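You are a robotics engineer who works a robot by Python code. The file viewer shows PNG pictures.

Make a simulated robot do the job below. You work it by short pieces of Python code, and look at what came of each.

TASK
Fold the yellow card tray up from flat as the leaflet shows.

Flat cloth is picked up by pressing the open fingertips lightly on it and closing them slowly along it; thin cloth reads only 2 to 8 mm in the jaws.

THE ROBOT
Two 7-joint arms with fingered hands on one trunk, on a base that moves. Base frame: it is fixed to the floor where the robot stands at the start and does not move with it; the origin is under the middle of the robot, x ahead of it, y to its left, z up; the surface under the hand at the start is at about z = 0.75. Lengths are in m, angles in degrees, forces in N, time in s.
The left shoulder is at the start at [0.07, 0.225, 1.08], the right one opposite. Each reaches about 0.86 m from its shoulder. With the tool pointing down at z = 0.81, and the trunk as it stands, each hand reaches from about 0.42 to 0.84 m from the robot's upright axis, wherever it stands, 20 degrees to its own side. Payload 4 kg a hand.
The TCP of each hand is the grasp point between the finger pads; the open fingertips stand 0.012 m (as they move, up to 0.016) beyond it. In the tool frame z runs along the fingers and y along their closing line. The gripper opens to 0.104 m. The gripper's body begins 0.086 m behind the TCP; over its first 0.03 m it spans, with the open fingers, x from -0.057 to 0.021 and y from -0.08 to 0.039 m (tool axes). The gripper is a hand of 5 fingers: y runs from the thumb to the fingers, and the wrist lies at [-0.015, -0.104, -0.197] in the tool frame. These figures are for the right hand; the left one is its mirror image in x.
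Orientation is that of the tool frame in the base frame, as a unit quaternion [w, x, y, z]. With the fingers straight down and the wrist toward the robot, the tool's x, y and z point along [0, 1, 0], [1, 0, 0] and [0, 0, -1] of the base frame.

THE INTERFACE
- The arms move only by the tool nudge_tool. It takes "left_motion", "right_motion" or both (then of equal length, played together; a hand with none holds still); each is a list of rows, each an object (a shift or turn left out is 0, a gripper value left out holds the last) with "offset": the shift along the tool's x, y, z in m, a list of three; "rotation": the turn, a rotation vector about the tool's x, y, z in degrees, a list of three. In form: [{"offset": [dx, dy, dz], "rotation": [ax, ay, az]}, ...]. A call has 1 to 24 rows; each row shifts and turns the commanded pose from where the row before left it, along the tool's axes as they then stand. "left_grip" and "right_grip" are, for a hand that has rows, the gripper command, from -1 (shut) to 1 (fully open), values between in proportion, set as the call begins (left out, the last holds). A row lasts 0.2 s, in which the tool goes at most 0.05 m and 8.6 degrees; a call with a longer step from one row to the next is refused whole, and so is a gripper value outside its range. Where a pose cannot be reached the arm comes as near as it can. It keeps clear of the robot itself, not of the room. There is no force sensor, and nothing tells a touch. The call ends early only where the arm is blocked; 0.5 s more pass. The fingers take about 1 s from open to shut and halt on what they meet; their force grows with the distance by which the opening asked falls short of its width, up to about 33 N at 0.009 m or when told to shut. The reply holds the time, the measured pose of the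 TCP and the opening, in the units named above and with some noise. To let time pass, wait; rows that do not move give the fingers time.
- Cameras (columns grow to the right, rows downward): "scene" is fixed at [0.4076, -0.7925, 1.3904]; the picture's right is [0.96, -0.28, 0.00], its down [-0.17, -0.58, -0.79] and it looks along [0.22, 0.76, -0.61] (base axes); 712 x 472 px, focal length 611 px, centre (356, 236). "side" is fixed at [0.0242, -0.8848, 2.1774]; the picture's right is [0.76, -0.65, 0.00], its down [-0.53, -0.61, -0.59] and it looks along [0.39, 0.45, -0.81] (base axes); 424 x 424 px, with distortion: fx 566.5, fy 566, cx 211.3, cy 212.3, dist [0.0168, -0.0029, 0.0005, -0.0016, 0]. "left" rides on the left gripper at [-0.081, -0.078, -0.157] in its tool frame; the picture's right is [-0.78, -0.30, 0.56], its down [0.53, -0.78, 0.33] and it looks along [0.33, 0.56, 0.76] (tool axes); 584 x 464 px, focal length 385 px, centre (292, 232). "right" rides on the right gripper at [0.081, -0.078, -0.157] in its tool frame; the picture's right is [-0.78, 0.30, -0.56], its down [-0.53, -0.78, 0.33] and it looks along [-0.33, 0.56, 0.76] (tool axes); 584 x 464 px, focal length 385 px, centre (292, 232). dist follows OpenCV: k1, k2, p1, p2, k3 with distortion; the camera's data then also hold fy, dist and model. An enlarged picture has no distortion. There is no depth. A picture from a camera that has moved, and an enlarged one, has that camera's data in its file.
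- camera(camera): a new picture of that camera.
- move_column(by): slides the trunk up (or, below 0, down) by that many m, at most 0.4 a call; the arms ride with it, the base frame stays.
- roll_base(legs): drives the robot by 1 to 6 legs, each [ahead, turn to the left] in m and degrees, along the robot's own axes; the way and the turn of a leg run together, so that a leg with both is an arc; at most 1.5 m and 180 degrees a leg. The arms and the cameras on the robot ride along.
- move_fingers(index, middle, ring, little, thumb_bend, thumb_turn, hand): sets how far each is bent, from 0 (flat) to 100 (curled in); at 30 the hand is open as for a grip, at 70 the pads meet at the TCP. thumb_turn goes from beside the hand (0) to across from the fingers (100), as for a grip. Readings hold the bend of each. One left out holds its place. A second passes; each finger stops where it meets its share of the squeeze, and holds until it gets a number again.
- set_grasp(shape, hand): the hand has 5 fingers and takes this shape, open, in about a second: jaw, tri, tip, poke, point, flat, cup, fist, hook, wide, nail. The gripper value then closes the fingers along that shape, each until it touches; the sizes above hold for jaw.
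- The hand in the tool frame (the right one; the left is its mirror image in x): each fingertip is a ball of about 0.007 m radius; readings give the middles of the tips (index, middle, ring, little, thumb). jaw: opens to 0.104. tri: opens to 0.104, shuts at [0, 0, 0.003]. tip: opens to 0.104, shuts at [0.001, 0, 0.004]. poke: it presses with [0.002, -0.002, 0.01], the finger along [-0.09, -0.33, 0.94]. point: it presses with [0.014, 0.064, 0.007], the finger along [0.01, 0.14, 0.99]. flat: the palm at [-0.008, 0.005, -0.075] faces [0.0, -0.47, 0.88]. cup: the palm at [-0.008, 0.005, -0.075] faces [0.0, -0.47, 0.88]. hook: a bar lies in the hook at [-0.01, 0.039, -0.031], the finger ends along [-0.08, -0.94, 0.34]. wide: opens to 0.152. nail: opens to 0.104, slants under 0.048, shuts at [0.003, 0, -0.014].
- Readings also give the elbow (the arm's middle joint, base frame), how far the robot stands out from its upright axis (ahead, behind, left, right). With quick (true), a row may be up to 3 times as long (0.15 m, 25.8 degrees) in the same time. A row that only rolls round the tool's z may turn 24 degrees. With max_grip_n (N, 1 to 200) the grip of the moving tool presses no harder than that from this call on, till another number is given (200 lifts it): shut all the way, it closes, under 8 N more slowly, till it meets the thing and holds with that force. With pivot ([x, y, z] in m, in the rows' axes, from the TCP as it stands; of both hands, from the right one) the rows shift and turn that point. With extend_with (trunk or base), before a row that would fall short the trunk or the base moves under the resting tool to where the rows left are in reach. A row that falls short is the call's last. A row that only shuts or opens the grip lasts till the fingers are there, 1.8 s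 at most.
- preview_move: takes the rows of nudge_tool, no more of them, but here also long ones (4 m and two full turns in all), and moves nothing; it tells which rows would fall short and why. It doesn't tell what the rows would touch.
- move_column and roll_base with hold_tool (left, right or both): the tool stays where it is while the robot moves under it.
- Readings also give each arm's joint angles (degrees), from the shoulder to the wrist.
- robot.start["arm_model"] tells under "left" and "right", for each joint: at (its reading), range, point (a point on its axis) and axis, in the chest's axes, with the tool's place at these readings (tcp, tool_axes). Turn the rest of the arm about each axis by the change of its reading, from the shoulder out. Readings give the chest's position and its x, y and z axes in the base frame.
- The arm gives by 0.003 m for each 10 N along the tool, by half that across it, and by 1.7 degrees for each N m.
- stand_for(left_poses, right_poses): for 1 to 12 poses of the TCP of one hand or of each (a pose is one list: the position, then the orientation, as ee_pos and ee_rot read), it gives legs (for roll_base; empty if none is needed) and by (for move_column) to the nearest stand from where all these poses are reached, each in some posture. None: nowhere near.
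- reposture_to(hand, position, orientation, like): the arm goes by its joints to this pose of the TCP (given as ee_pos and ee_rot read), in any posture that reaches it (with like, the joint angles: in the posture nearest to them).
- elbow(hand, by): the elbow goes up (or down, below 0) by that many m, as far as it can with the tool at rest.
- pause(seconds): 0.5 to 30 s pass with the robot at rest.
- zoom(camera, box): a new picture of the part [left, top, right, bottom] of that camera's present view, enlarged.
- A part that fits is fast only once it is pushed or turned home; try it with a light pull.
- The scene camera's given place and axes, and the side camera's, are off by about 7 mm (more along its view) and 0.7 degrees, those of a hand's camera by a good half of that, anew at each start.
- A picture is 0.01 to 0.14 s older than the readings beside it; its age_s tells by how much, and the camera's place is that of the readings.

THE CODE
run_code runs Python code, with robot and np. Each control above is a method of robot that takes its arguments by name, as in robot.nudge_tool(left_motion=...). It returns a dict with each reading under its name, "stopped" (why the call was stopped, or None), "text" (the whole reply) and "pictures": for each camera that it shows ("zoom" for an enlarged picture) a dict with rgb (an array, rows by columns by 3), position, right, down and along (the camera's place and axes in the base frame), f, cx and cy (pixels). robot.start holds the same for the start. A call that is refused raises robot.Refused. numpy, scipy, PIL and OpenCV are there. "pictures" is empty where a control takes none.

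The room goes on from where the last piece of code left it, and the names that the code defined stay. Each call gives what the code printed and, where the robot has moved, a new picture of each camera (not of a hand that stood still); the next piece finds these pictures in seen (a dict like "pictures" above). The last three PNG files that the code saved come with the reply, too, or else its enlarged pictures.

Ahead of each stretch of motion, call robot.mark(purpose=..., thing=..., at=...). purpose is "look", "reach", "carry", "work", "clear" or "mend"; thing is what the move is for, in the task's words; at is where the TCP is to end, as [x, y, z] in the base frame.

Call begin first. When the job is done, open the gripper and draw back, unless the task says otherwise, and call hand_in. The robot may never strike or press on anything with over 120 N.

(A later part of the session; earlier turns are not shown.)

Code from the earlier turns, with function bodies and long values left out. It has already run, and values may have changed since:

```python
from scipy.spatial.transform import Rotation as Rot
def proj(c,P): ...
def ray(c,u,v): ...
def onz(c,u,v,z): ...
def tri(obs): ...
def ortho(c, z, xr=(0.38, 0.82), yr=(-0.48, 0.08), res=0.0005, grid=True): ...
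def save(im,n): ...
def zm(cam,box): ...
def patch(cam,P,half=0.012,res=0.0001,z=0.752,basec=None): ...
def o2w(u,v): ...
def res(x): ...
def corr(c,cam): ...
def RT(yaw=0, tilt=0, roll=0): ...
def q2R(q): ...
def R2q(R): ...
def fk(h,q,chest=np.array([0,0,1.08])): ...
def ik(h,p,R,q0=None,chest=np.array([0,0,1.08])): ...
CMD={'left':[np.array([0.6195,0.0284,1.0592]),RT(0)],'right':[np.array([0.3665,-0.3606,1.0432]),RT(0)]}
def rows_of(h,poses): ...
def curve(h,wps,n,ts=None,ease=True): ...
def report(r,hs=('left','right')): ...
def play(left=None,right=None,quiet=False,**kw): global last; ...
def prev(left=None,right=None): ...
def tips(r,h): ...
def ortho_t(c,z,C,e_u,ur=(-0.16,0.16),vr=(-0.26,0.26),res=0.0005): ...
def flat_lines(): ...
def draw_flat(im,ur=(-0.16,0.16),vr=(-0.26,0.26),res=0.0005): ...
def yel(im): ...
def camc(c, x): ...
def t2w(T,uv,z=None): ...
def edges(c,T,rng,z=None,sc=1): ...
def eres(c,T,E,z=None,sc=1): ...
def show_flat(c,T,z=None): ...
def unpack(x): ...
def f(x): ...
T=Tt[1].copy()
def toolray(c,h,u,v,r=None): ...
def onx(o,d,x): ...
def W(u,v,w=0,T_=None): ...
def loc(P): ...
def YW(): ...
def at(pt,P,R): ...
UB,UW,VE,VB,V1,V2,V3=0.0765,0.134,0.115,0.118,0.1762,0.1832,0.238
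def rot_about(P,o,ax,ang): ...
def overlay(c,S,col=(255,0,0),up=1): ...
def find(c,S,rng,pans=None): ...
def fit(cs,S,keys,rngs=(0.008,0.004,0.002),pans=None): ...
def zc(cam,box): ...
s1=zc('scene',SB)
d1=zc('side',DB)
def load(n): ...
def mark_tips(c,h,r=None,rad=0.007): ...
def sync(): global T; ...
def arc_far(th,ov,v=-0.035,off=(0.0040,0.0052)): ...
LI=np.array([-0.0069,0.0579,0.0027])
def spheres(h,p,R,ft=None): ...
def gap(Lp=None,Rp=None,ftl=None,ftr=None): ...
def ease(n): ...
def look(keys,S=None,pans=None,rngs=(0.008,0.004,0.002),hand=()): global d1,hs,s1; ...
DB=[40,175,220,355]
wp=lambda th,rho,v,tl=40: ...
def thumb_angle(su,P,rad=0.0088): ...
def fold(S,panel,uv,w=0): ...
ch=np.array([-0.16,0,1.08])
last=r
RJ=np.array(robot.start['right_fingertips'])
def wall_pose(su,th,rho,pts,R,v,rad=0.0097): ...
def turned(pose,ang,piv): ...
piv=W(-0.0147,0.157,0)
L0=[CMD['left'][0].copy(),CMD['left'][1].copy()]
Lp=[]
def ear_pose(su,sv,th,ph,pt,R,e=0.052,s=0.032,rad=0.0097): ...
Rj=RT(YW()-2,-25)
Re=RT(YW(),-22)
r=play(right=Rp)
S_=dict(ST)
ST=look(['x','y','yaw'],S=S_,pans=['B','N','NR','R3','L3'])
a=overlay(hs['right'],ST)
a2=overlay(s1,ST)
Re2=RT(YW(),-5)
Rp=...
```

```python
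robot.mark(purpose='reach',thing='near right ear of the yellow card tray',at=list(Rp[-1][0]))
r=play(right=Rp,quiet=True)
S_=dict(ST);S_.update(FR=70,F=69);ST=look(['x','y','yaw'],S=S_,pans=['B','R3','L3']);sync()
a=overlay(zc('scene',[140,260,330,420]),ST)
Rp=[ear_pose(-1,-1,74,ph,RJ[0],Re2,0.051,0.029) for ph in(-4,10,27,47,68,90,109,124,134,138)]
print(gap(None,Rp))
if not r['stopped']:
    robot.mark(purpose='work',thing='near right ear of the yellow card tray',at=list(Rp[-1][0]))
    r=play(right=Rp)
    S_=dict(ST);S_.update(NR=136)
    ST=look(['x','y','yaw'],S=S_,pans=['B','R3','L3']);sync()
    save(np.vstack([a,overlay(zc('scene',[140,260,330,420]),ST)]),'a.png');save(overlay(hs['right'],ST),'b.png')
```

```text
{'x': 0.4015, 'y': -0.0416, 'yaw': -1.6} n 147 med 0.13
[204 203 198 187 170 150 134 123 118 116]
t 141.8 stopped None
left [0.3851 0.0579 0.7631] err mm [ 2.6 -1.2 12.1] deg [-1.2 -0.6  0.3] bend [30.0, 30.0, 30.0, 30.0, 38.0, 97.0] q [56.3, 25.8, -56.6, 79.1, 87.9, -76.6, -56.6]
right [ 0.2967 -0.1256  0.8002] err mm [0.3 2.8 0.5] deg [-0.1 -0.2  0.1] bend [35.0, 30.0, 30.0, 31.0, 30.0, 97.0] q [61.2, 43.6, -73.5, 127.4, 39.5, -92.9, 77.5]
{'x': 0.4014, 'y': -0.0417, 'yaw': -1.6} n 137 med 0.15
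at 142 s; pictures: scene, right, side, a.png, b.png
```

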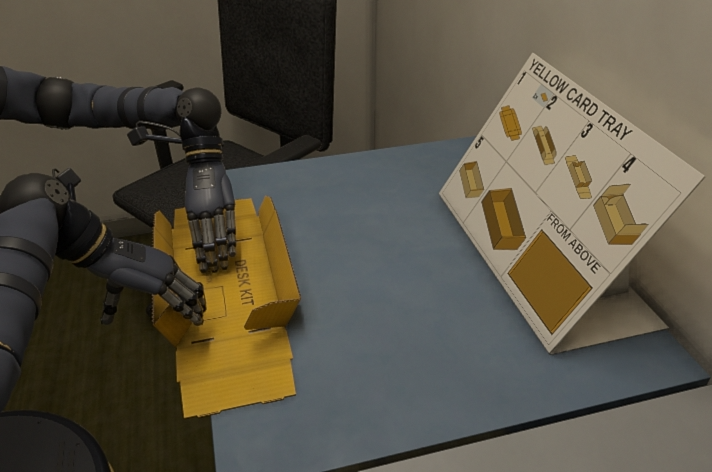

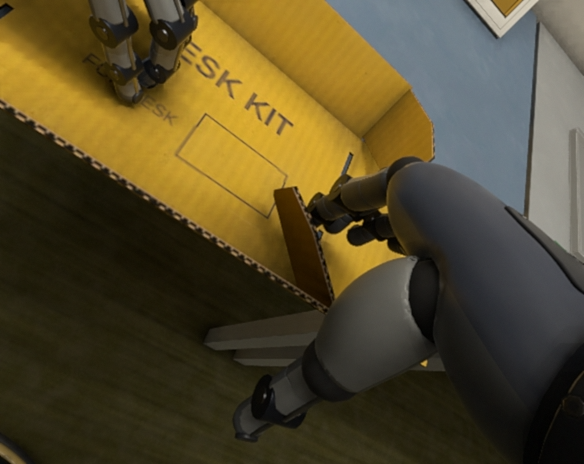

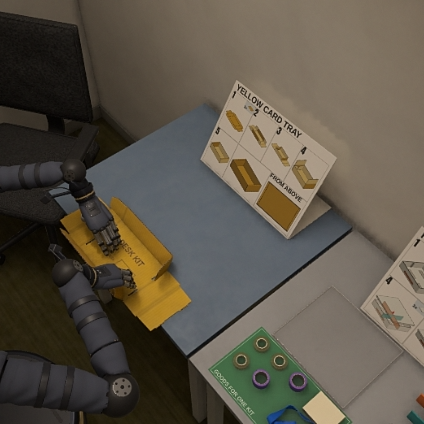

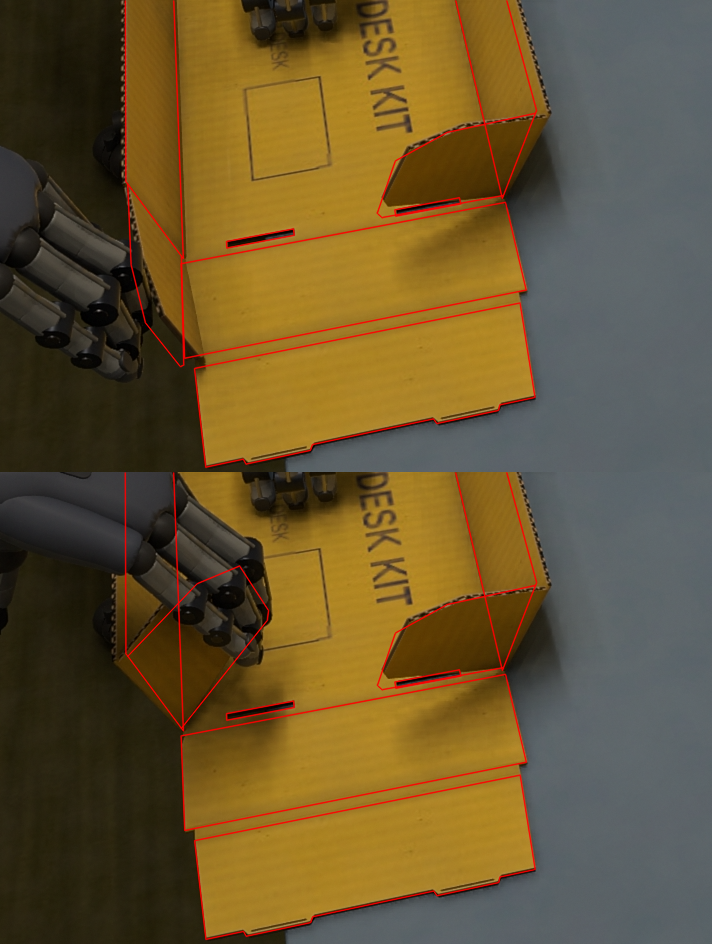

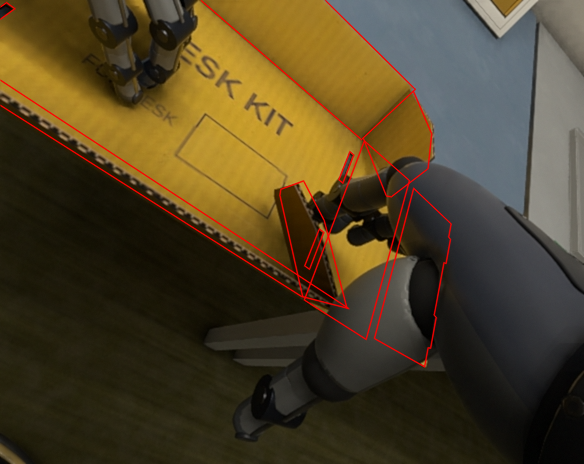

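```python
ST.update(F=67,FR=72,NR=72,N=73)
RH=RT(YW()+90);Hr=W(-0.007,-0.097,0.0)
Rp=curve('right',[ear_pose(-1,-1,74,100,RJ[0],Re2,0.051,0.029),ear_pose(-1,-1,74,62,RJ[0],Re2,0.051,0.031),at(RJ[0],W(-0.05,-0.16,0.088),RT(YW()+6,-3)),(W(-0.04,-0.135,0.105),RT(YW()+50)),(Hr+[0,0,0.09],RT(YW()+86)),(Hr+[0,0,0.04],RH),(Hr+[0,0,0.0005],RH)],24,ts=[.09,.19,.32,.55,.75,.87,1],ease=False)
Le=RT(YW(),-22);L0=CMD['left'][0]
Lp=[tuple(CMD['left'])]*4+curve('left',[(np.array([L0[0]+0.002,L0[1],0.775]),CMD['left'][1]),(W(-0.01,0.125,0.095),RT(YW()-84)),(W(0.035,0.16,0.11),RT(YW()-40,-10)),at(LI,W(0.115,0.166,0.075),RT(YW()-4,-21)),ear_pose(1,1,67,-18,LI,Le,0.051,0.029)],20,ts=[.12,.3,.58,.85,1],ease=False)
prev(left=Lp,right=Rp);print(gap(Lp,Rp))
def card_pts(S,step=0.005):
    out=[];lab=[]
    def grid(pn,u0,u1,v0,v1,keep=None):
        U,V=np.meshgrid(np.linspace(u0,u1,max(2,int(abs(u1-u0)/step)+1)),np.linspace(v0,v1,max(2,int(abs(v1-v0)/step)+1)));uv=np.c_[U.ravel(),V.ravel()]
        if keep is not None: uv=uv[keep(np.abs(uv))]
        out.append(fold(S,pn,uv,-0.00125));lab.extend([pn]*len(uv))
    for su,a_ in((1,'F'),(-1,'N')):
        grid(a_,su*UB,su*UW,-VE,VE)
        for sv,b_ in((1,'L'),(-1,'R')): grid(a_+b_,su*.0785,su*.131,sv*VE,sv*.1865,lambda q:(q[:,0]-.129)+(q[:,1]-.163)*.55<0.002)
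    for sv,b_ in((1,'L'),(-1,'R')):
        grid(b_+'1',-.0776,.0776,sv*VB,sv*V1);grid(b_+'3',-.072,.072,sv*V2,sv*(V3+.002))
    return np.vstack(out),np.array(lab)
from scipy.spatial import cKDTree
def cgap(h,path,S=None,ft=None,skip=()):
    P,lab=card_pts(S or ST);m=~np.isin(lab,skip);P=P[m];lab=lab[m];kd=cKDTree(P);o=[]
    for p,R in path:
        s=spheres(h,p,R,ft);d,i=kd.query(s[:,:3]);d=d-s[:,3]-0.00125;k=np.argmin(d);o.append('%d%s'%(round(d[k]*1000),lab[i[k]]))
    return ' '.join(o)
print(cgap('right',Rp,skip=('R1','R3')));print(cgap('left',Lp,skip=('L1','L3')))
sa=zc('scene',[90,0,350,200]);da=zc('side',[0,0,200,300]);save(sa['rgb'],'a.png');save(da['rgb'],'b.png')
```

```text
every row is in reach
left fingertips at the last pose, as now bent (base frame): [[0.518, 0.117, 0.768], [0.518, 0.134, 0.767], [0.521, 0.151, 0.771], [0.526, 0.166, 0.789], [0.412, 0.126, 0.812]]
right fingertips at the last pose, as now bent (base frame): [[0.388, -0.088, 0.747], [0.405, -0.078, 0.748], [0.422, -0.079, 0.752], [0.437, -0.081, 0.771], [0.391, -0.197, 0.75]]
[128 140 155 170 179 186 194 197 193 187 181 176 176 177 175 171 167 171 173 180 186 188 179 165]
-8NR -5NR -6NR 1NR 10NR 17NR 25NR 28NR 24NR 24NR 30NR 38FR 41FR 50FR 45NR 37NR 31NR 29NR 20NR 13NR 10NR 7NR 3NR 1NR
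36N 36N 36N 36N 37N 40N 48N 60N 73N 78F 68F 58F 49F 43F 40F 37FL 33FL 30FL 28FL 25FL 22FL 14FL 9FL 10FL
at 144 s; pictures: scene, side, a.png, b.png
```

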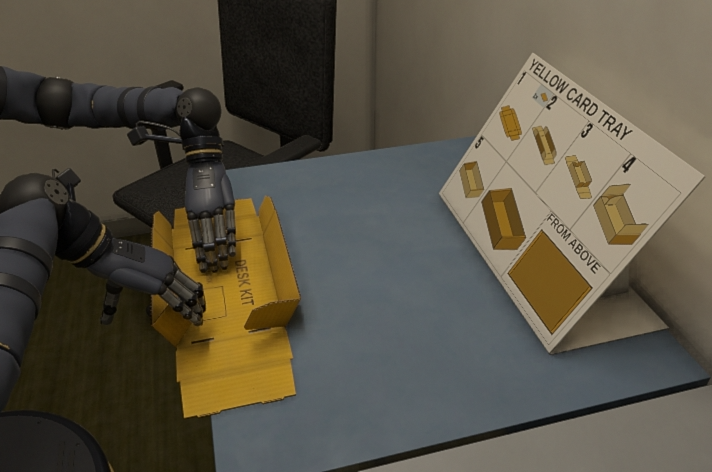

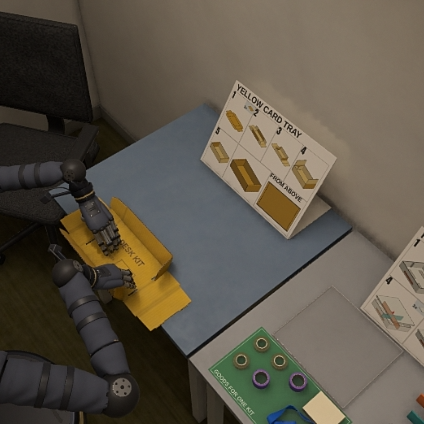

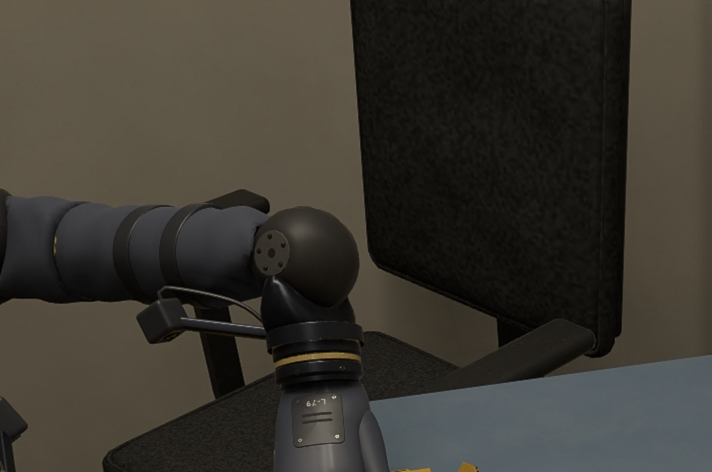

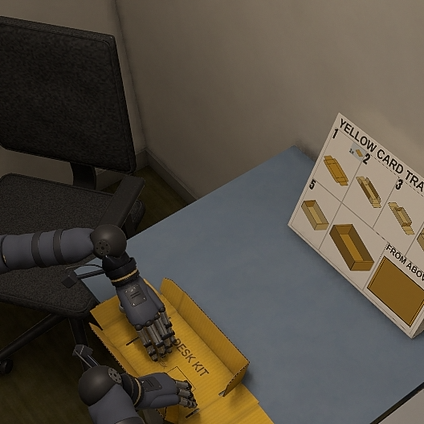

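```python
print('armrest',tri([(sa,570,325),(da,133,180)]),'back corner',tri([(sa,612,345),(da,133,170)]))
Hr=W(-0.003,-0.103,0.0)
Rp=curve('right',[ear_pose(-1,-1,74,100,RJ[0],Re2,0.051,0.029),ear_pose(-1,-1,74,60,RJ[0],Re2,0.051,0.031),at(RJ[0],W(-0.05,-0.16,0.088),RT(YW()+6,-3)),(W(-0.04,-0.135,0.105),RT(YW()+50)),(Hr+[0,0,0.085],RT(YW()+86)),(Hr+[0,0,0.035],RH),(Hr+[0,0,0.0],RH)],24,ts=[.09,.19,.32,.55,.74,.86,1],ease=False)
Rp[-3:]=[(Hr+[0,0,0.02],RH),(Hr+[0,0,0.008],RH),(Hr,RH)]
print(cgap('right',Rp,skip=('R1','R3')))
robot.mark(purpose='reach',thing='floor and far left ear of the yellow card tray',at=list(Lp[-1][0]))
r=play(left=Lp,right=Rp)
ST=look(['x','y','yaw'],pans=['B','R3','L3']);sync()
print(loc(tips(r,'right')),loc(tips(r,'left'))[0])
save(overlay(d1,ST,up=2),'a.png');save(overlay(hs['right'],ST),'b.png');save(overlay(hs['left'],ST),'c.png')
```

```text
armrest (array([0.6696, 0.5466, 0.6715]), [array([-1.8,  1.2]), array([ 0.6, -0.6])]) back corner (array([0.7435, 0.6862, 0.561 ]), [array([-4.4,  2.7]), array([ 1.5, -1.5])])
-8NR -5NR -6NR 3NR 12NR 18NR 25NR 28NR 24NR 23NR 30NR 39FR 42FR 49FR 45NR 36NR 32NR 28NR 22NR 17NR 15NR 12NR 9NR 7NR
t 150.3 stopped None
left [0.4632 0.1256 0.7934] err mm [-1.   1.5  0.3] deg [-0.1 -0.4  0. ] bend [30.0, 30.0, 30.0, 30.0, 33.0, 97.0] q [67.3, 21.9, -62.0, 71.8, 53.9, -88.5, 39.7]
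right [ 0.3978 -0.1418  0.7613] err mm [2.2 2.8 9.3] deg [ 1.6 -0.6  0.1] bend [31.0, 30.0, 30.0, 31.0, 28.0, 97.0] q [61.5, 40.0, -66.5, 80.9, 99.9, -67.6, -58.4]
{'x': 0.4012, 'y': -0.0424, 'yaw': -1.6} n 138 med 0.15
[[  -6.7  -43.1    8. ]
 [   9.1  -40.1    7. ]
 [  27.6  -40.3   10.8]
 [  42.3  -42.5   30.7]
 [  -0.8 -159.4    6.8]] [111.5 163.8  17. ]
at 150 s; pictures: scene, right, left, side, a.png, b.png, c.png
```

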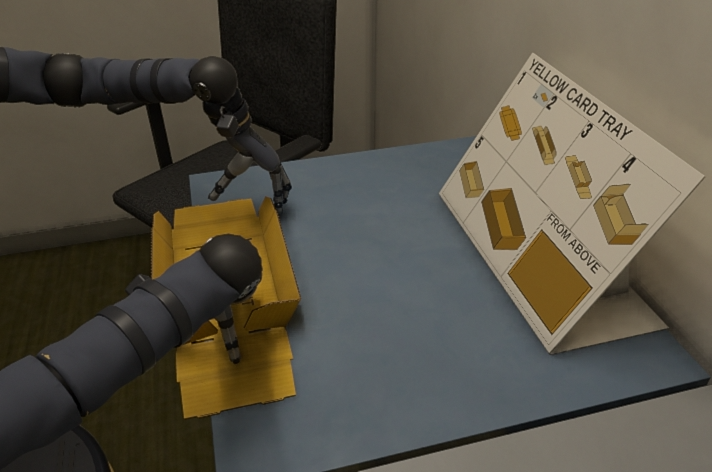

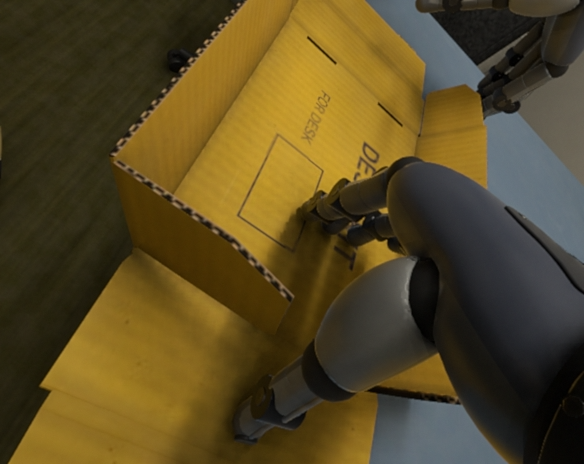

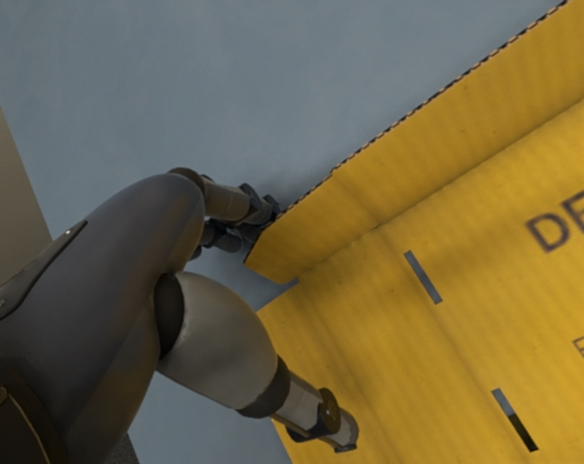

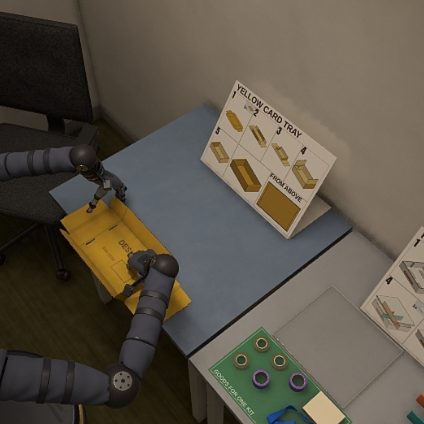

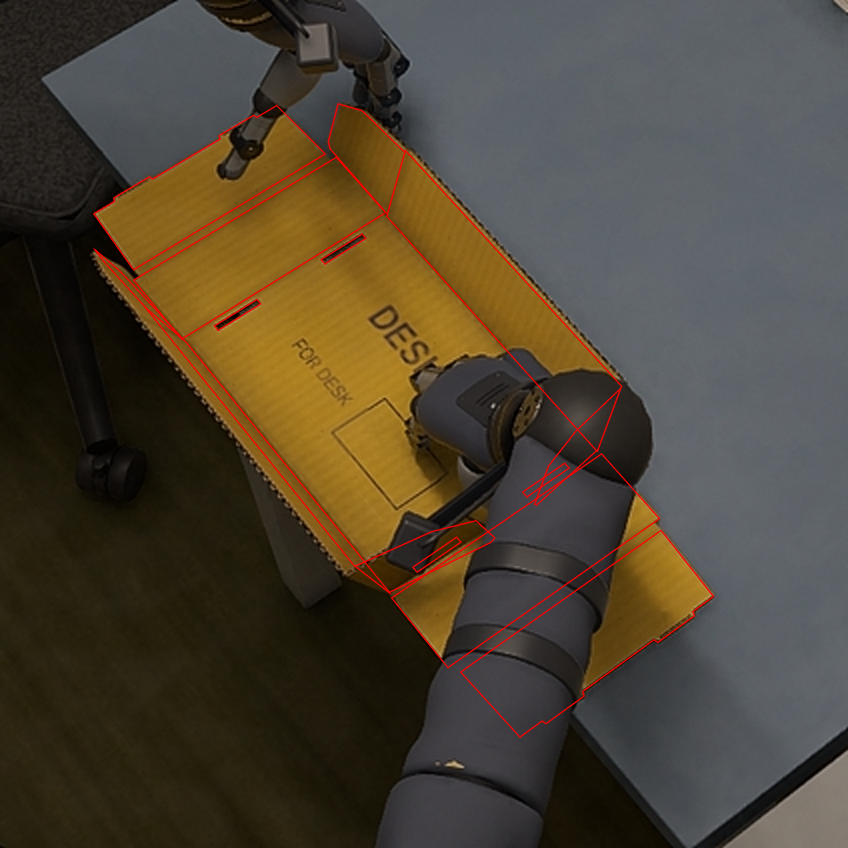

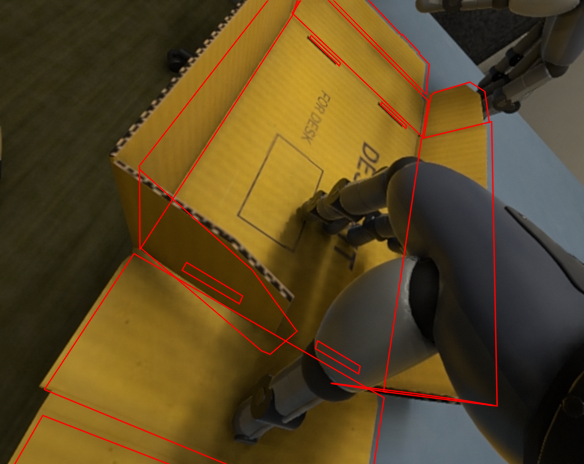

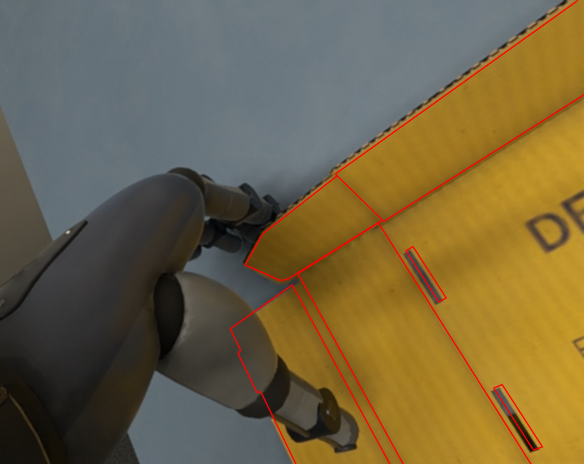

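```python
ST.update(N=68,F=66)
Le=RT(YW(),-22);Le2=RT(YW(),-5)
Lp=[ear_pose(1,1,67,ph,LI,Le,0.051,0.025) for ph in(-8,8,26,46,68,90,109,123,132,136)]
print(gap(Lp,None))
robot.mark(purpose='work',thing='far left ear of the yellow card tray',at=list(Lp[-1][0]))
r=play(left=Lp)
ST=look(['x','y','yaw'],pans=['B','R3','L3']);sync()
S_=dict(ST);S_['FL']=134;a=overlay(hs['right'],S_)
Lp=curve('left',[ear_pose(1,1,67,103,LI,Le,0.051,0.025),ear_pose(1,1,67,64,LI,Le,0.051,0.025),at(LI,W(0.025,0.182,0.04),Le),at(LI,W(-0.06,0.208,0.036),RT(YW(),-14)),at(LI,W(-0.112,0.204,0.03),RT(YW(),-7)),ear_pose(-1,1,68,-20,LI,Le2,0.051,0.025)],16,ts=[.14,.3,.46,.7,.86,1])
S_=dict(ST);S_['FL']=68;print(cgap('left',Lp,S_,skip=('L1','L3')))
robot.mark(purpose='reach',thing='near left ear of the yellow card tray',at=list(Lp[-1][0]))
r=play(left=Lp,quiet=True)
if not r['stopped']:
    Lp=[ear_pose(-1,1,68,ph,LI,Le2,0.051,0.025) for ph in(-9,7,25,46,68,90,108,121,129,132)]
    print(gap(Lp,None))
    robot.mark(purpose='work',thing='near left ear of the yellow card tray',at=list(Lp[-1][0]))
    r=play(left=Lp)
    ST.update(FL=68,NL=134);ST=look(['x','y','yaw'],pans=['B','R3','L3']);sync()
    save(np.hstack([a,overlay(hs['right'],ST)]),'a.png');save(overlay(d1,ST,up=2),'b.png')
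```

```text
[170 177 183 182 167 148 131 119 112 109]
t 152.9 stopped None
left [0.3989 0.0492 0.8162] err mm [ 0.7 -0.4  0.4] deg [-0.1 -0.4 -0. ] bend [35.0, 30.0, 30.0, 30.0, 33.0, 97.0] q [66.6, 18.4, -63.5, 86.2, 52.8, -97.2, 54.8]
right [ 0.397  -0.1422  0.7629] err mm [ 1.4  2.4 10.9] deg [ 1.5 -0.7  0.3] bend [31.0, 30.0, 30.0, 31.0, 38.0, 97.0] q [61.6, 40.0, -66.5, 80.9, 100.0, -67.8, -58.5]
{'x': 0.4012, 'y': -0.0424, 'yaw': -1.6} n 96 med 0.15
-3FL -7FL -2FL -5FL -7FL 8FL 23FL 36NL 44NL 38NL 18NL 16NL 20NL 14NL 8NL 6NL
[216 214 208 197 181 162 146 135 129 127]
t 159.2 stopped None
left [0.3023 0.0555 0.7991] err mm [ 0.6  0.2 -0.4] deg [-0.3 -0.2  0.3] bend [30.0, 30.0, 30.0, 30.0, 30.0, 97.0] q [55.7, 28.3, -67.9, 121.1, 33.3, -100.5, 73.2]
right [ 0.4001 -0.1432  0.7618] err mm [4.5 1.4 9.8] deg [ 1.2 -0.8 -0.3] bend [31.0, 29.0, 30.0, 31.0, 38.0, 97.0] q [61.8, 40.0, -66.6, 81.0, 99.6, -67.7, -57.8]
{'x': 0.4025, 'y': -0.0439, 'yaw': -0.7} n 100 med 0.13
at 159 s; pictures: scene, right, left, side, a.png, b.png
```

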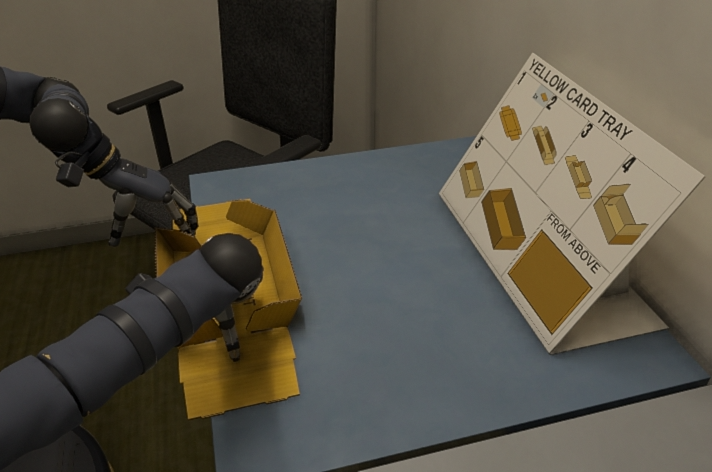

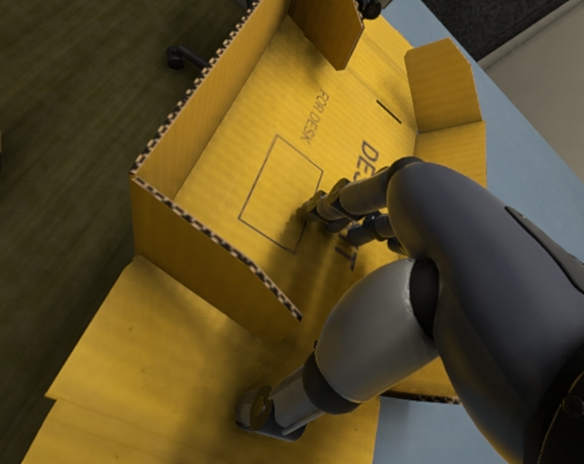

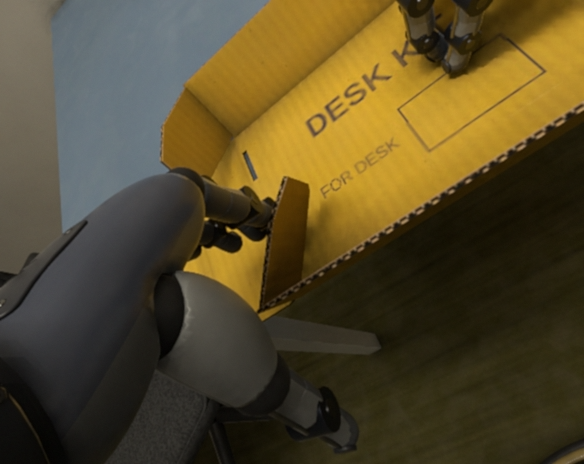

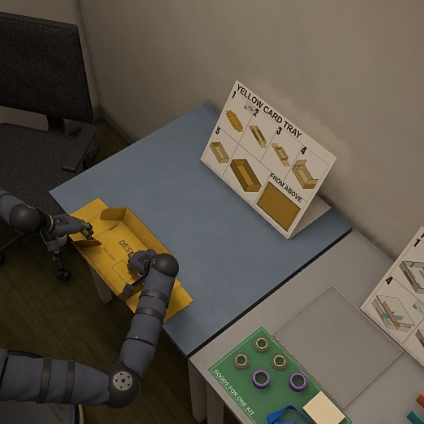

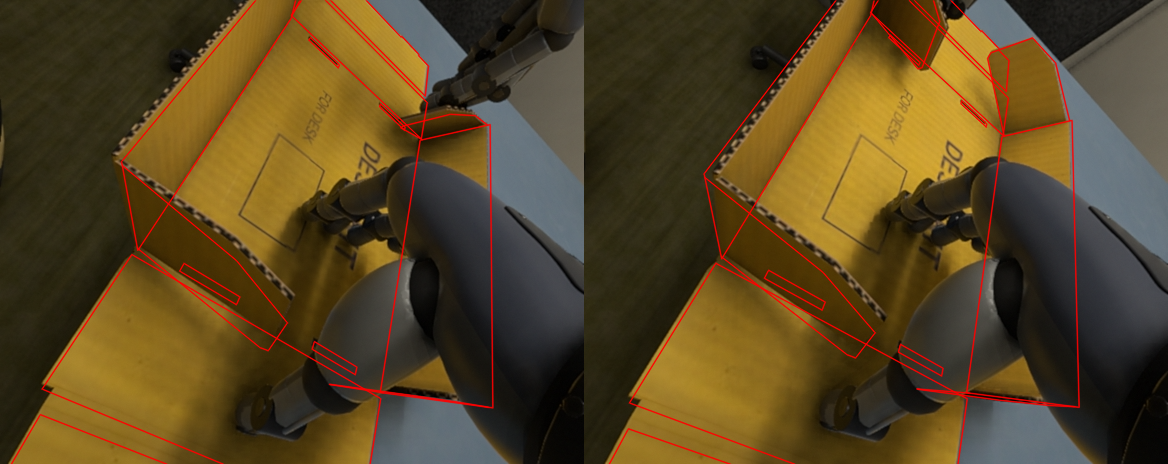

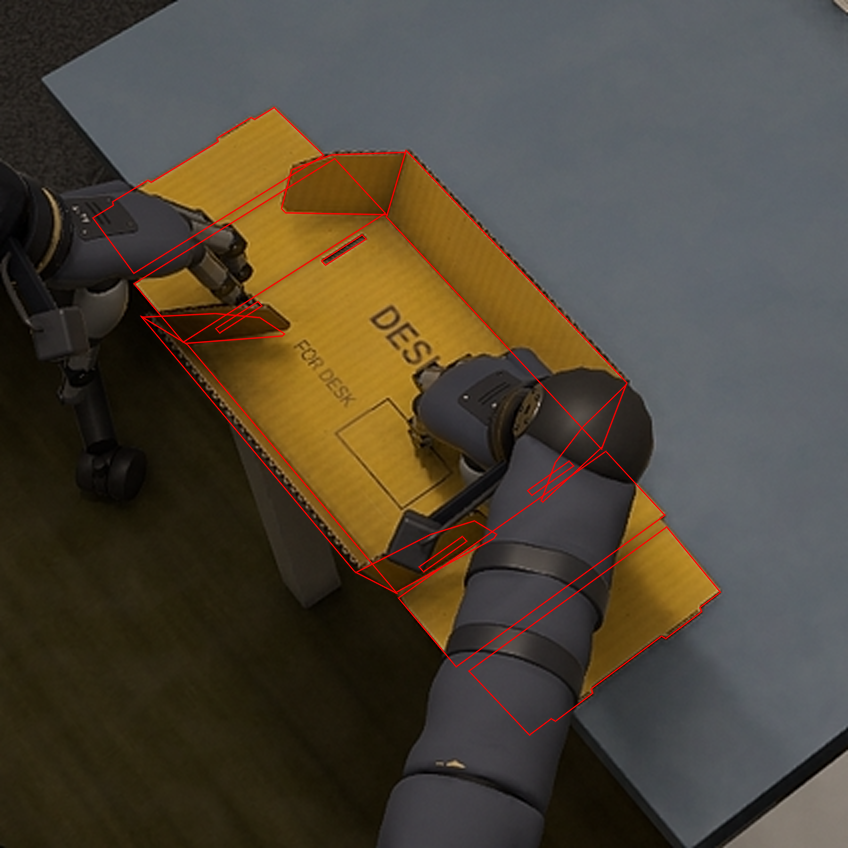

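```python
ST.update(N=70,NL=68,FL=68,F=66)
def RE(sv,t,dy=0): return RT(YW()+sv*90+dy,-t)
def A(sv,u,a,w): return W(u,sv*(VB+a),w)
F55=np.array([-0.0065,0.026,0.007])
tgt=at(F55,A(1,-0.060,0.140,-0.018),RE(1,72))
Lp=curve('left',[ear_pose(-1,1,68,100,LI,Le2,0.051,0.025),ear_pose(-1,1,68,58,LI,Le2,0.051,0.027),at(LI,A(1,-0.062,0.085,0.05),RT(YW()+16,-28)),at(LI,A(1,-0.066,0.140,0.03),RT(YW()+55,-55)),at(LI,A(1,-0.066,0.156,-0.015),RT(YW()+80,-68)),tgt],22,ts=[.1,.2,.42,.68,.87,1],ease=False)
prev(left=Lp);print(cgap('left',Lp));print(gap(Lp,None))
def tgap(h,path,ft=None):
    o=[]
    for p,R in path:
        s=spheres(h,p,R,ft);dx=np.maximum(0,0.3635+0.024*s[:,1]-s[:,0]);dz=np.maximum(0,s[:,2]-0.7495);o.append(int(round(((np.hypot(dx,dz)-s[:,3]).min())*1000)))
    return o
print(tgap('left',Lp));print(loc([p+R@LI for p,R in Lp]).T)
print(ik('left',*Lp[-1],last['left_joint angles'],ch))
```

```text
every row is in reach
left fingertips at the last pose, as now bent (base frame): [[0.346, 0.23, 0.703], [0.329, 0.228, 0.703], [0.312, 0.232, 0.703], [0.297, 0.249, 0.712], [0.339, 0.193, 0.816]]
-7NL -3NL -1NL 1NL 13NL 24NL 35NL 40L3 41L3 37L3 33L3 30L3 27L3 26L3 26L3 25L3 23L3 24L3 28L3 32L3 39L3 48L3
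[135 147 163 181 194 206 217 228 238 249 257 267 267 268 270 273 275 277 278 277 276 275]
[35, 36, 35, 34, 34, 37, 43, 48, 50, 48, 45, 42, 39, 37, 35, 31, 25, 19, 16, 13, 13, 13]
[[-39.3 -37.7 -41.6 -49.8 -52.2 -54.  -56.1 -58.6 -61.3 -63.7 -64.5 -64.4 -64.2 -64.5 -66.  -65.9 -66.  -66.1 -66.  -64.2 -61.9 -59.6]
 [100.7 113.1 128.4 145.1 158.4 170.4 181.  190.8 200.6 211.9 223.2 233.7 243.3 251.5 258.2 264.1 269.5 273.3 274.2 273.5 272.8 271.9]
 [ 41.8  42.6  41.6  39.6  37.9  40.2  45.4  50.   50.8  47.1  43.4  39.7  36.2  32.9  29.9  24.2  13.1  -0.4 -13.4 -24.3 -35.4 -47. ]]
(array([ 38.,  56., -46.,  93.,  97., -74., 111.]), np.float64(0.0), array([0.04, 0.49, 0.94]))
at 161 s; pictures: scene, side
```

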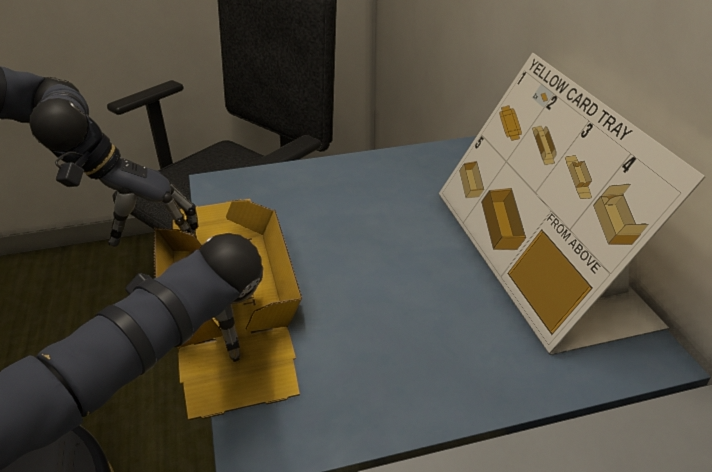

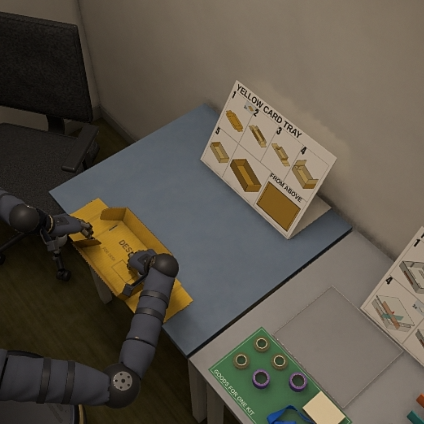

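```python
robot.mark(purpose='reach',thing='left end wall of the yellow card tray',at=list(Lp[-1][0]))
r=play(left=Lp)
r=robot.move_fingers(index=54,middle=54,ring=54,little=40,thumb_bend=12,hand='left');last=r
print(r['left_fingertips'],r['left_bend']);print(loc(tips(r,'left')))
ST=look(['x','y','yaw'],pans=['B','R3','L3']);sync()
ST=look(['F','N','FL','NL'],pans=['F','N','FL','NL'],hand=('left','right'),rngs=(0.004,0.003,0.002))
save(overlay(hs['left'],ST),'a.png');save(overlay(d1,ST,up=2),'b.png');save(overlay(zc('scene',[130,170,310,290]),ST),'c.png')
```

```text
t 166.7 stopped None
left [0.3392 0.2122 0.7612] err mm [ 0.1 -1.3  0.3] deg [-0.2 -0.1 -0.1] bend [30.0, 30.0, 30.0, 30.0, 30.0, 97.0] q [38.2, 55.9, -45.9, 93.4, 96.2, -74.8, 111.1]
right [ 0.399  -0.1418  0.7624] err mm [ 3.4  2.8 10.4] deg [ 1.4 -0.8 -0.3] bend [31.0, 30.0, 30.0, 31.0, 38.0, 97.0] q [61.7, 40.0, -66.6, 81.0, 99.7, -67.5, -57.9]
[[-0.0059, 0.0442, 0.0064], [0.0119, 0.0281, 0.0039], [0.0263, 0.0291, 0.0008], [0.0433, 0.0466, -0.0132], [0.0018, -0.0716, -0.0023]] [38.0, 54.0, 53.0, 40.0, 19.0, 97.0]
[[ -60.6  262.7  -35. ]
 [ -78.4  260.2  -19. ]
 [ -92.8  263.5  -19. ]
 [-109.8  282.2  -31.4]
 [ -68.6  235.6   77.9]]
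{'x': 0.4025, 'y': -0.0438, 'yaw': -0.7} n 126 med 0.15
{'F': 64.8, 'N': 69.9, 'FL': 69.7, 'NL': 66.8} n 186 med 0.16
at 169 s; pictures: scene, left, side, a.png, b.png, c.png
```

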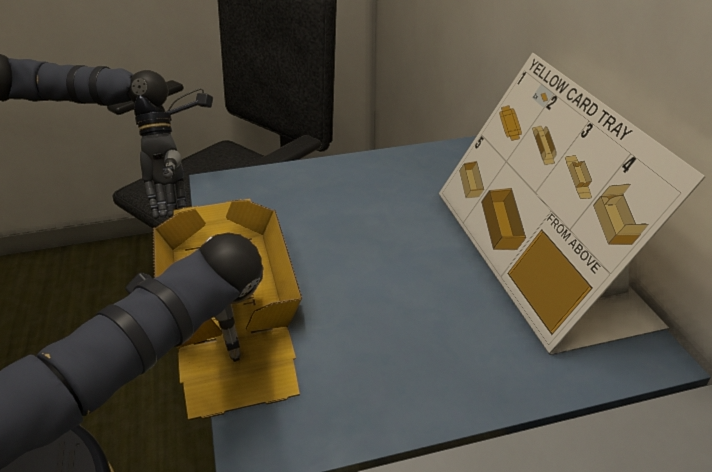

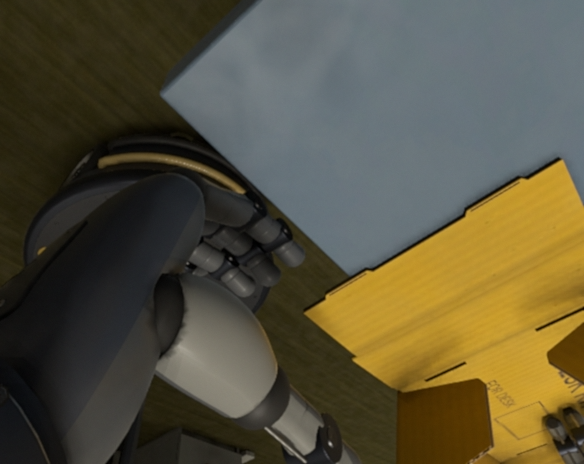

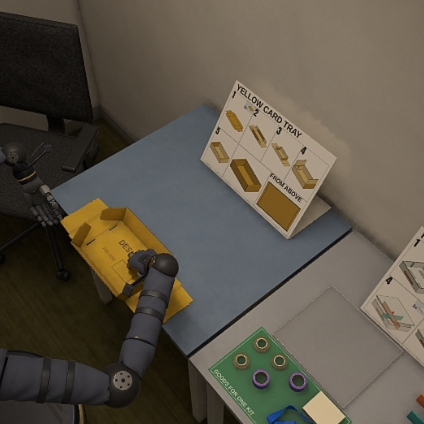

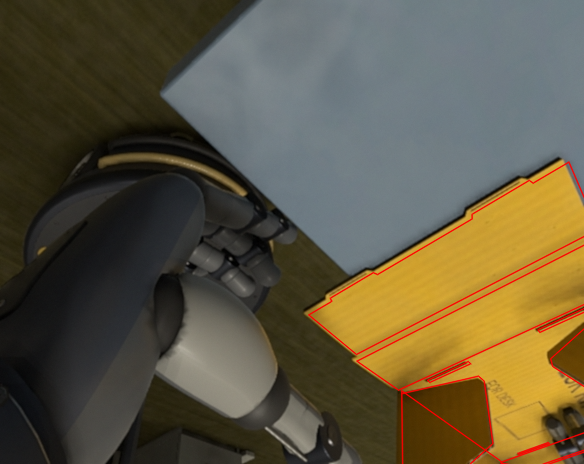

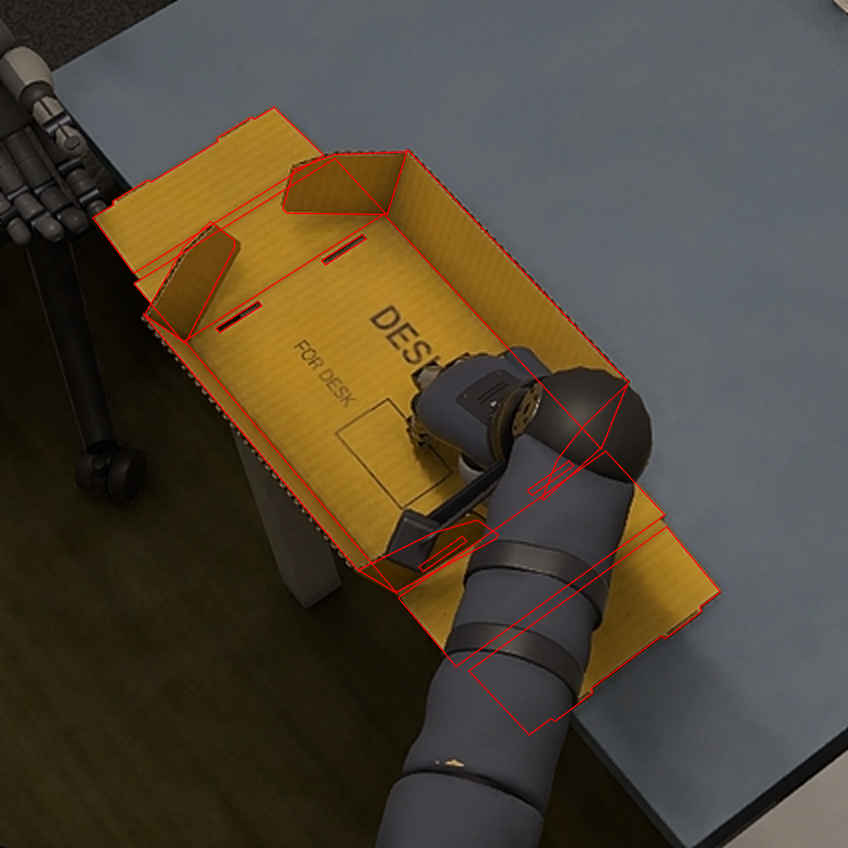

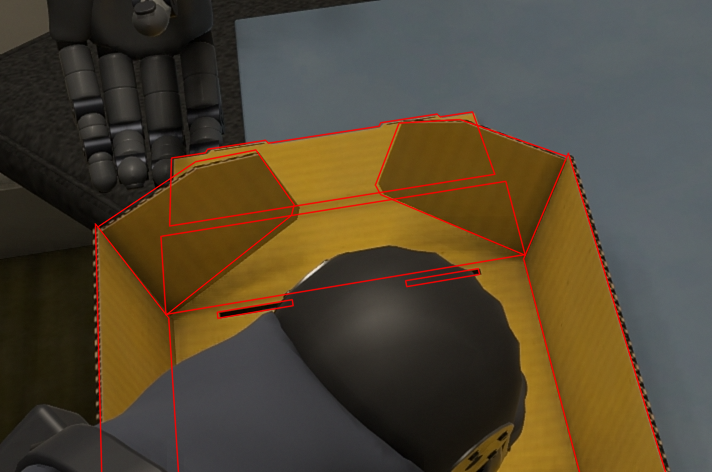

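```python
r=robot.pause(seconds=0.5);last=r;print(r['left_fingertips'],r['left_bend']);print(loc(tips(r,'left')))
FT=np.array(r['left_fingertips'])
def end_pose(sv,al,rho,pts,R,u=0.0,rad=0.0097):
    t=np.radians(al);ev_=sv*np.array([-np.sin(T[2]),np.cos(T[2]),0]);z=np.array([0,0,1.])
    d=ev_*np.cos(t)+z*np.sin(t);n=-ev_*np.sin(t)+z*np.cos(t)
    q=np.atleast_2d(pts)@R.T;k=np.argmax(q@n);m=q.mean(0)
    return (A(sv,u,0,0)+d*rho-n*rad-(m+n*((q[k]-m)@n)),R)
def aw(sv,P):
    q=loc(P);q[:,1]=sv*q[:,1]-VB*1000;return q
P1=curve('left',[at(FT[0],A(1,-0.060,0.104,-0.018),RE(1,72)),at(FT[0],A(1,-0.060,0.102,0.0),RE(1,72)),at(FT[0],A(1,-0.055,0.101,0.022),RE(1,70)),at(FT[0],A(1,-0.02,0.098,0.029),RE(1,68)),at(FT[0],A(1,0.016,0.088,0.029),RE(1,68))],14,ts=[.27,.42,.6,.8,1],ease=False)
print(tgap('left',P1));print(aw(1,[p+R@FT[0] for p,R in P1]).T);prev(left=P1)
```

```text
[[-0.006, 0.0273, 0.0042], [0.0119, 0.0281, 0.0039], [0.0276, 0.0288, 0.0001], [0.0433, 0.0466, -0.0132], [0.0013, -0.0731, -0.004]] [54.0, 54.0, 54.0, 40.0, 12.0, 97.0]
[[ -60.5  259.6  -18.3]
 [ -78.4  260.2  -19. ]
 [ -94.1  264.   -18.5]
 [-109.7  282.2  -31.4]
 [ -68.   236.7   79.8]]
[14, 13, 13, 13, 13, 14, 16, 21, 22, 22, 23, 22, 15, 13]
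[[-60.3 -60.2 -60.  -60.  -60.  -60.  -58.8 -56.3 -50.9 -37.7 -22.7  -9.8   3.   16. ]
 [127.7 115.3 107.  103.7 102.7 101.9 101.6 101.2 100.6  99.7  98.3  95.9  92.4  88. ]
 [-18.3 -18.3 -18.1 -17.6  -9.3   1.1  11.1  19.9  24.3  27.4  28.9  29.   29.   29. ]]
every row is in reach
left fingertips at the last pose, as now bent (base frame): [[0.421, 0.162, 0.78], [0.404, 0.163, 0.78], [0.388, 0.167, 0.781], [0.373, 0.187, 0.769], [0.414, 0.132, 0.877]]
at 171 s; pictures: scene, side
```

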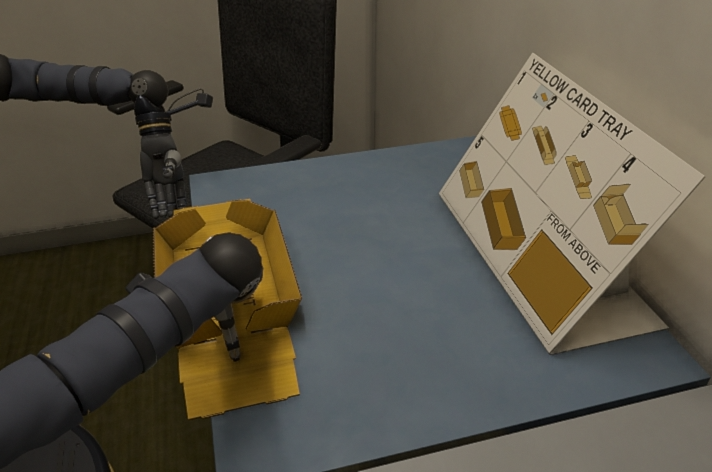

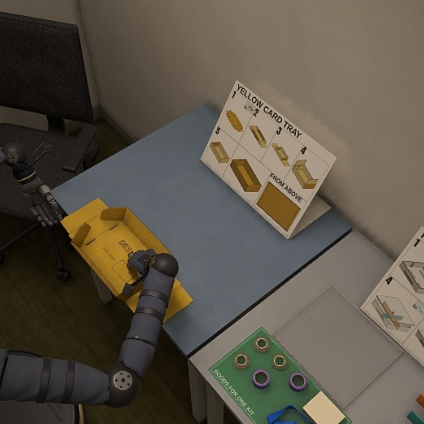

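```python
import inspect
print(ST)
print({h:(np.round(CMD[h][0],4)) for h in CMD})
print(len(P1))
for p,R in P1: print(np.round(aw(1,p+R@FT[0]),1) if True else '')
```

```text
{'x': np.float64(0.40251007701654684), 'y': np.float64(-0.0437848951791993), 'yaw': np.float64(-0.7001148796275765), 'F': np.float64(64.76401894798622), 'N': np.float64(69.92499991403386), 'FL': np.float64(69.68744042701064), 'FR': 72, 'NL': np.float64(66.78634869609445), 'NR': 72, 'L1': np.float64(0.4136634306931658), 'L2': 0, 'L3': 0, 'R1': np.float64(-0.4378903176240809), 'R2': 0, 'R3': 0, 'rx': np.float64(0.002123716748423328), 'ry': 0, 'z': 0}
{'left': array([0.3391, 0.2135, 0.7609]), 'right': array([ 0.3956, -0.1446,  0.752 ])}
14
[[-60.3 127.7 -18.3]]
[[-60.2 115.3 -18.3]]
[[-60.  107.  -18.1]]
[[-60.  103.7 -17.6]]
[[-60.  102.7  -9.3]]
[[-60.  101.9   1.1]]
[[-58.8 101.6  11.1]]
[[-56.3 101.2  19.9]]
[[-50.9 100.6  24.3]]
[[-37.7  99.7  27.4]]
[[-22.7  98.3  28.9]]
[[-9.8 95.9 29. ]]
[[ 3.  92.4 29. ]]
[[16. 88. 29.]]
at 171 s; pictures: none, as the robot has not moved
```

```python
s=zm('scene',[90,140,390,420]); save(s['rgb'],'a.png')
h=robot.camera(camera='left')['pictures']['left']; save(h['rgb'],'b.png')
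d=robot.camera(camera='side')['pictures']['side']; save(d['rgb'],'c.png')
```

```text
at 174 s; pictures: a.png, b.png, c.png
```

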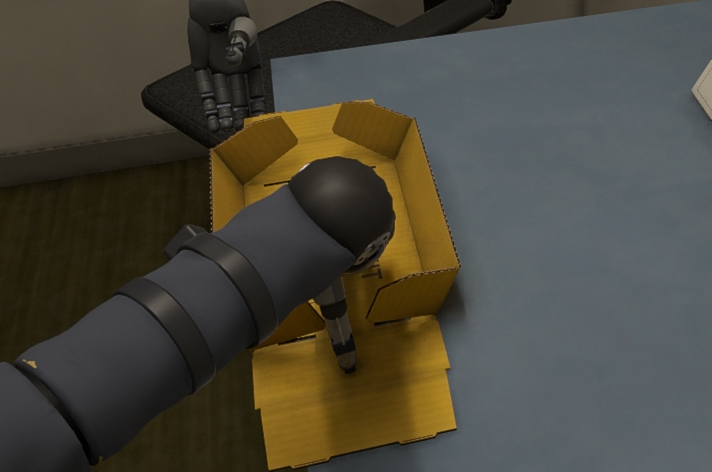

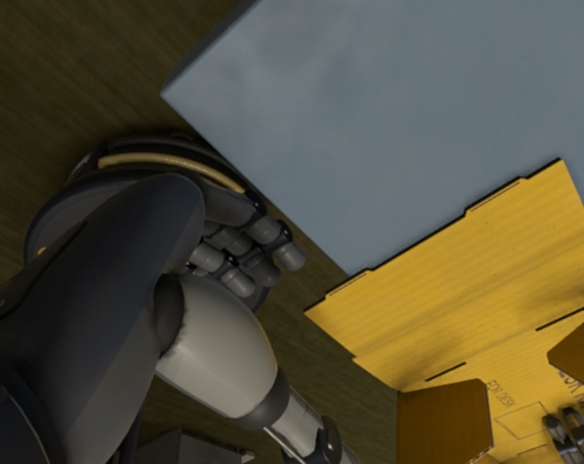

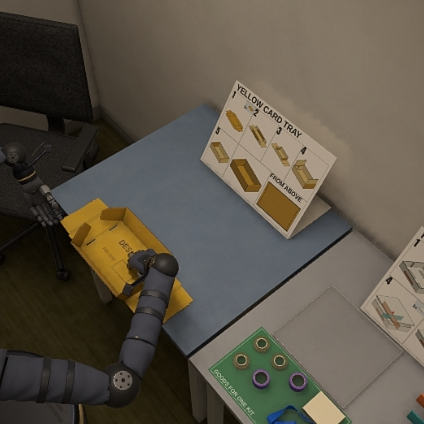

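```python
robot.mark(purpose='work',thing='left end wall of the yellow card tray',at=[float(x) for x in P1[-1][0]])
r=play(left=P1)
print(aw(1,tips(r,'left')))
s=zm('scene',[130,150,330,290]); save(s['rgb'],'a.png')
h=robot.camera(camera='left')['pictures']['left']; save(h['rgb'],'b.png')
d=zm('side',DB); save(d['rgb'],'c.png')
```

```text
t 177.1 stopped None
left [0.4148 0.1552 0.8066] err mm [-0.1 -0.5 -1.3] deg [-0.4 -0.1  0.1] bend [53.0, 56.0, 54.0, 40.0, 10.0, 97.0] q [53.5, 41.0, -49.5, 82.2, 88.6, -84.2, 118.9]
right [ 0.3992 -0.1417  0.7621] err mm [ 3.6  2.9 10.1] deg [ 1.3 -0.7 -0.4] bend [31.0, 30.0, 30.0, 31.0, 38.0, 97.0] q [61.7, 39.9, -66.6, 81.0, 99.6, -67.5, -57.8]
[[ 14.4  88.7  25.8]
 [  1.   88.2  30. ]
 [-17.7  91.6  27.7]
 [-33.4 110.5  16. ]
 [  7.8  57.5 123.9]]
at 178 s; pictures: scene, left, side, a.png, b.png, c.png
```

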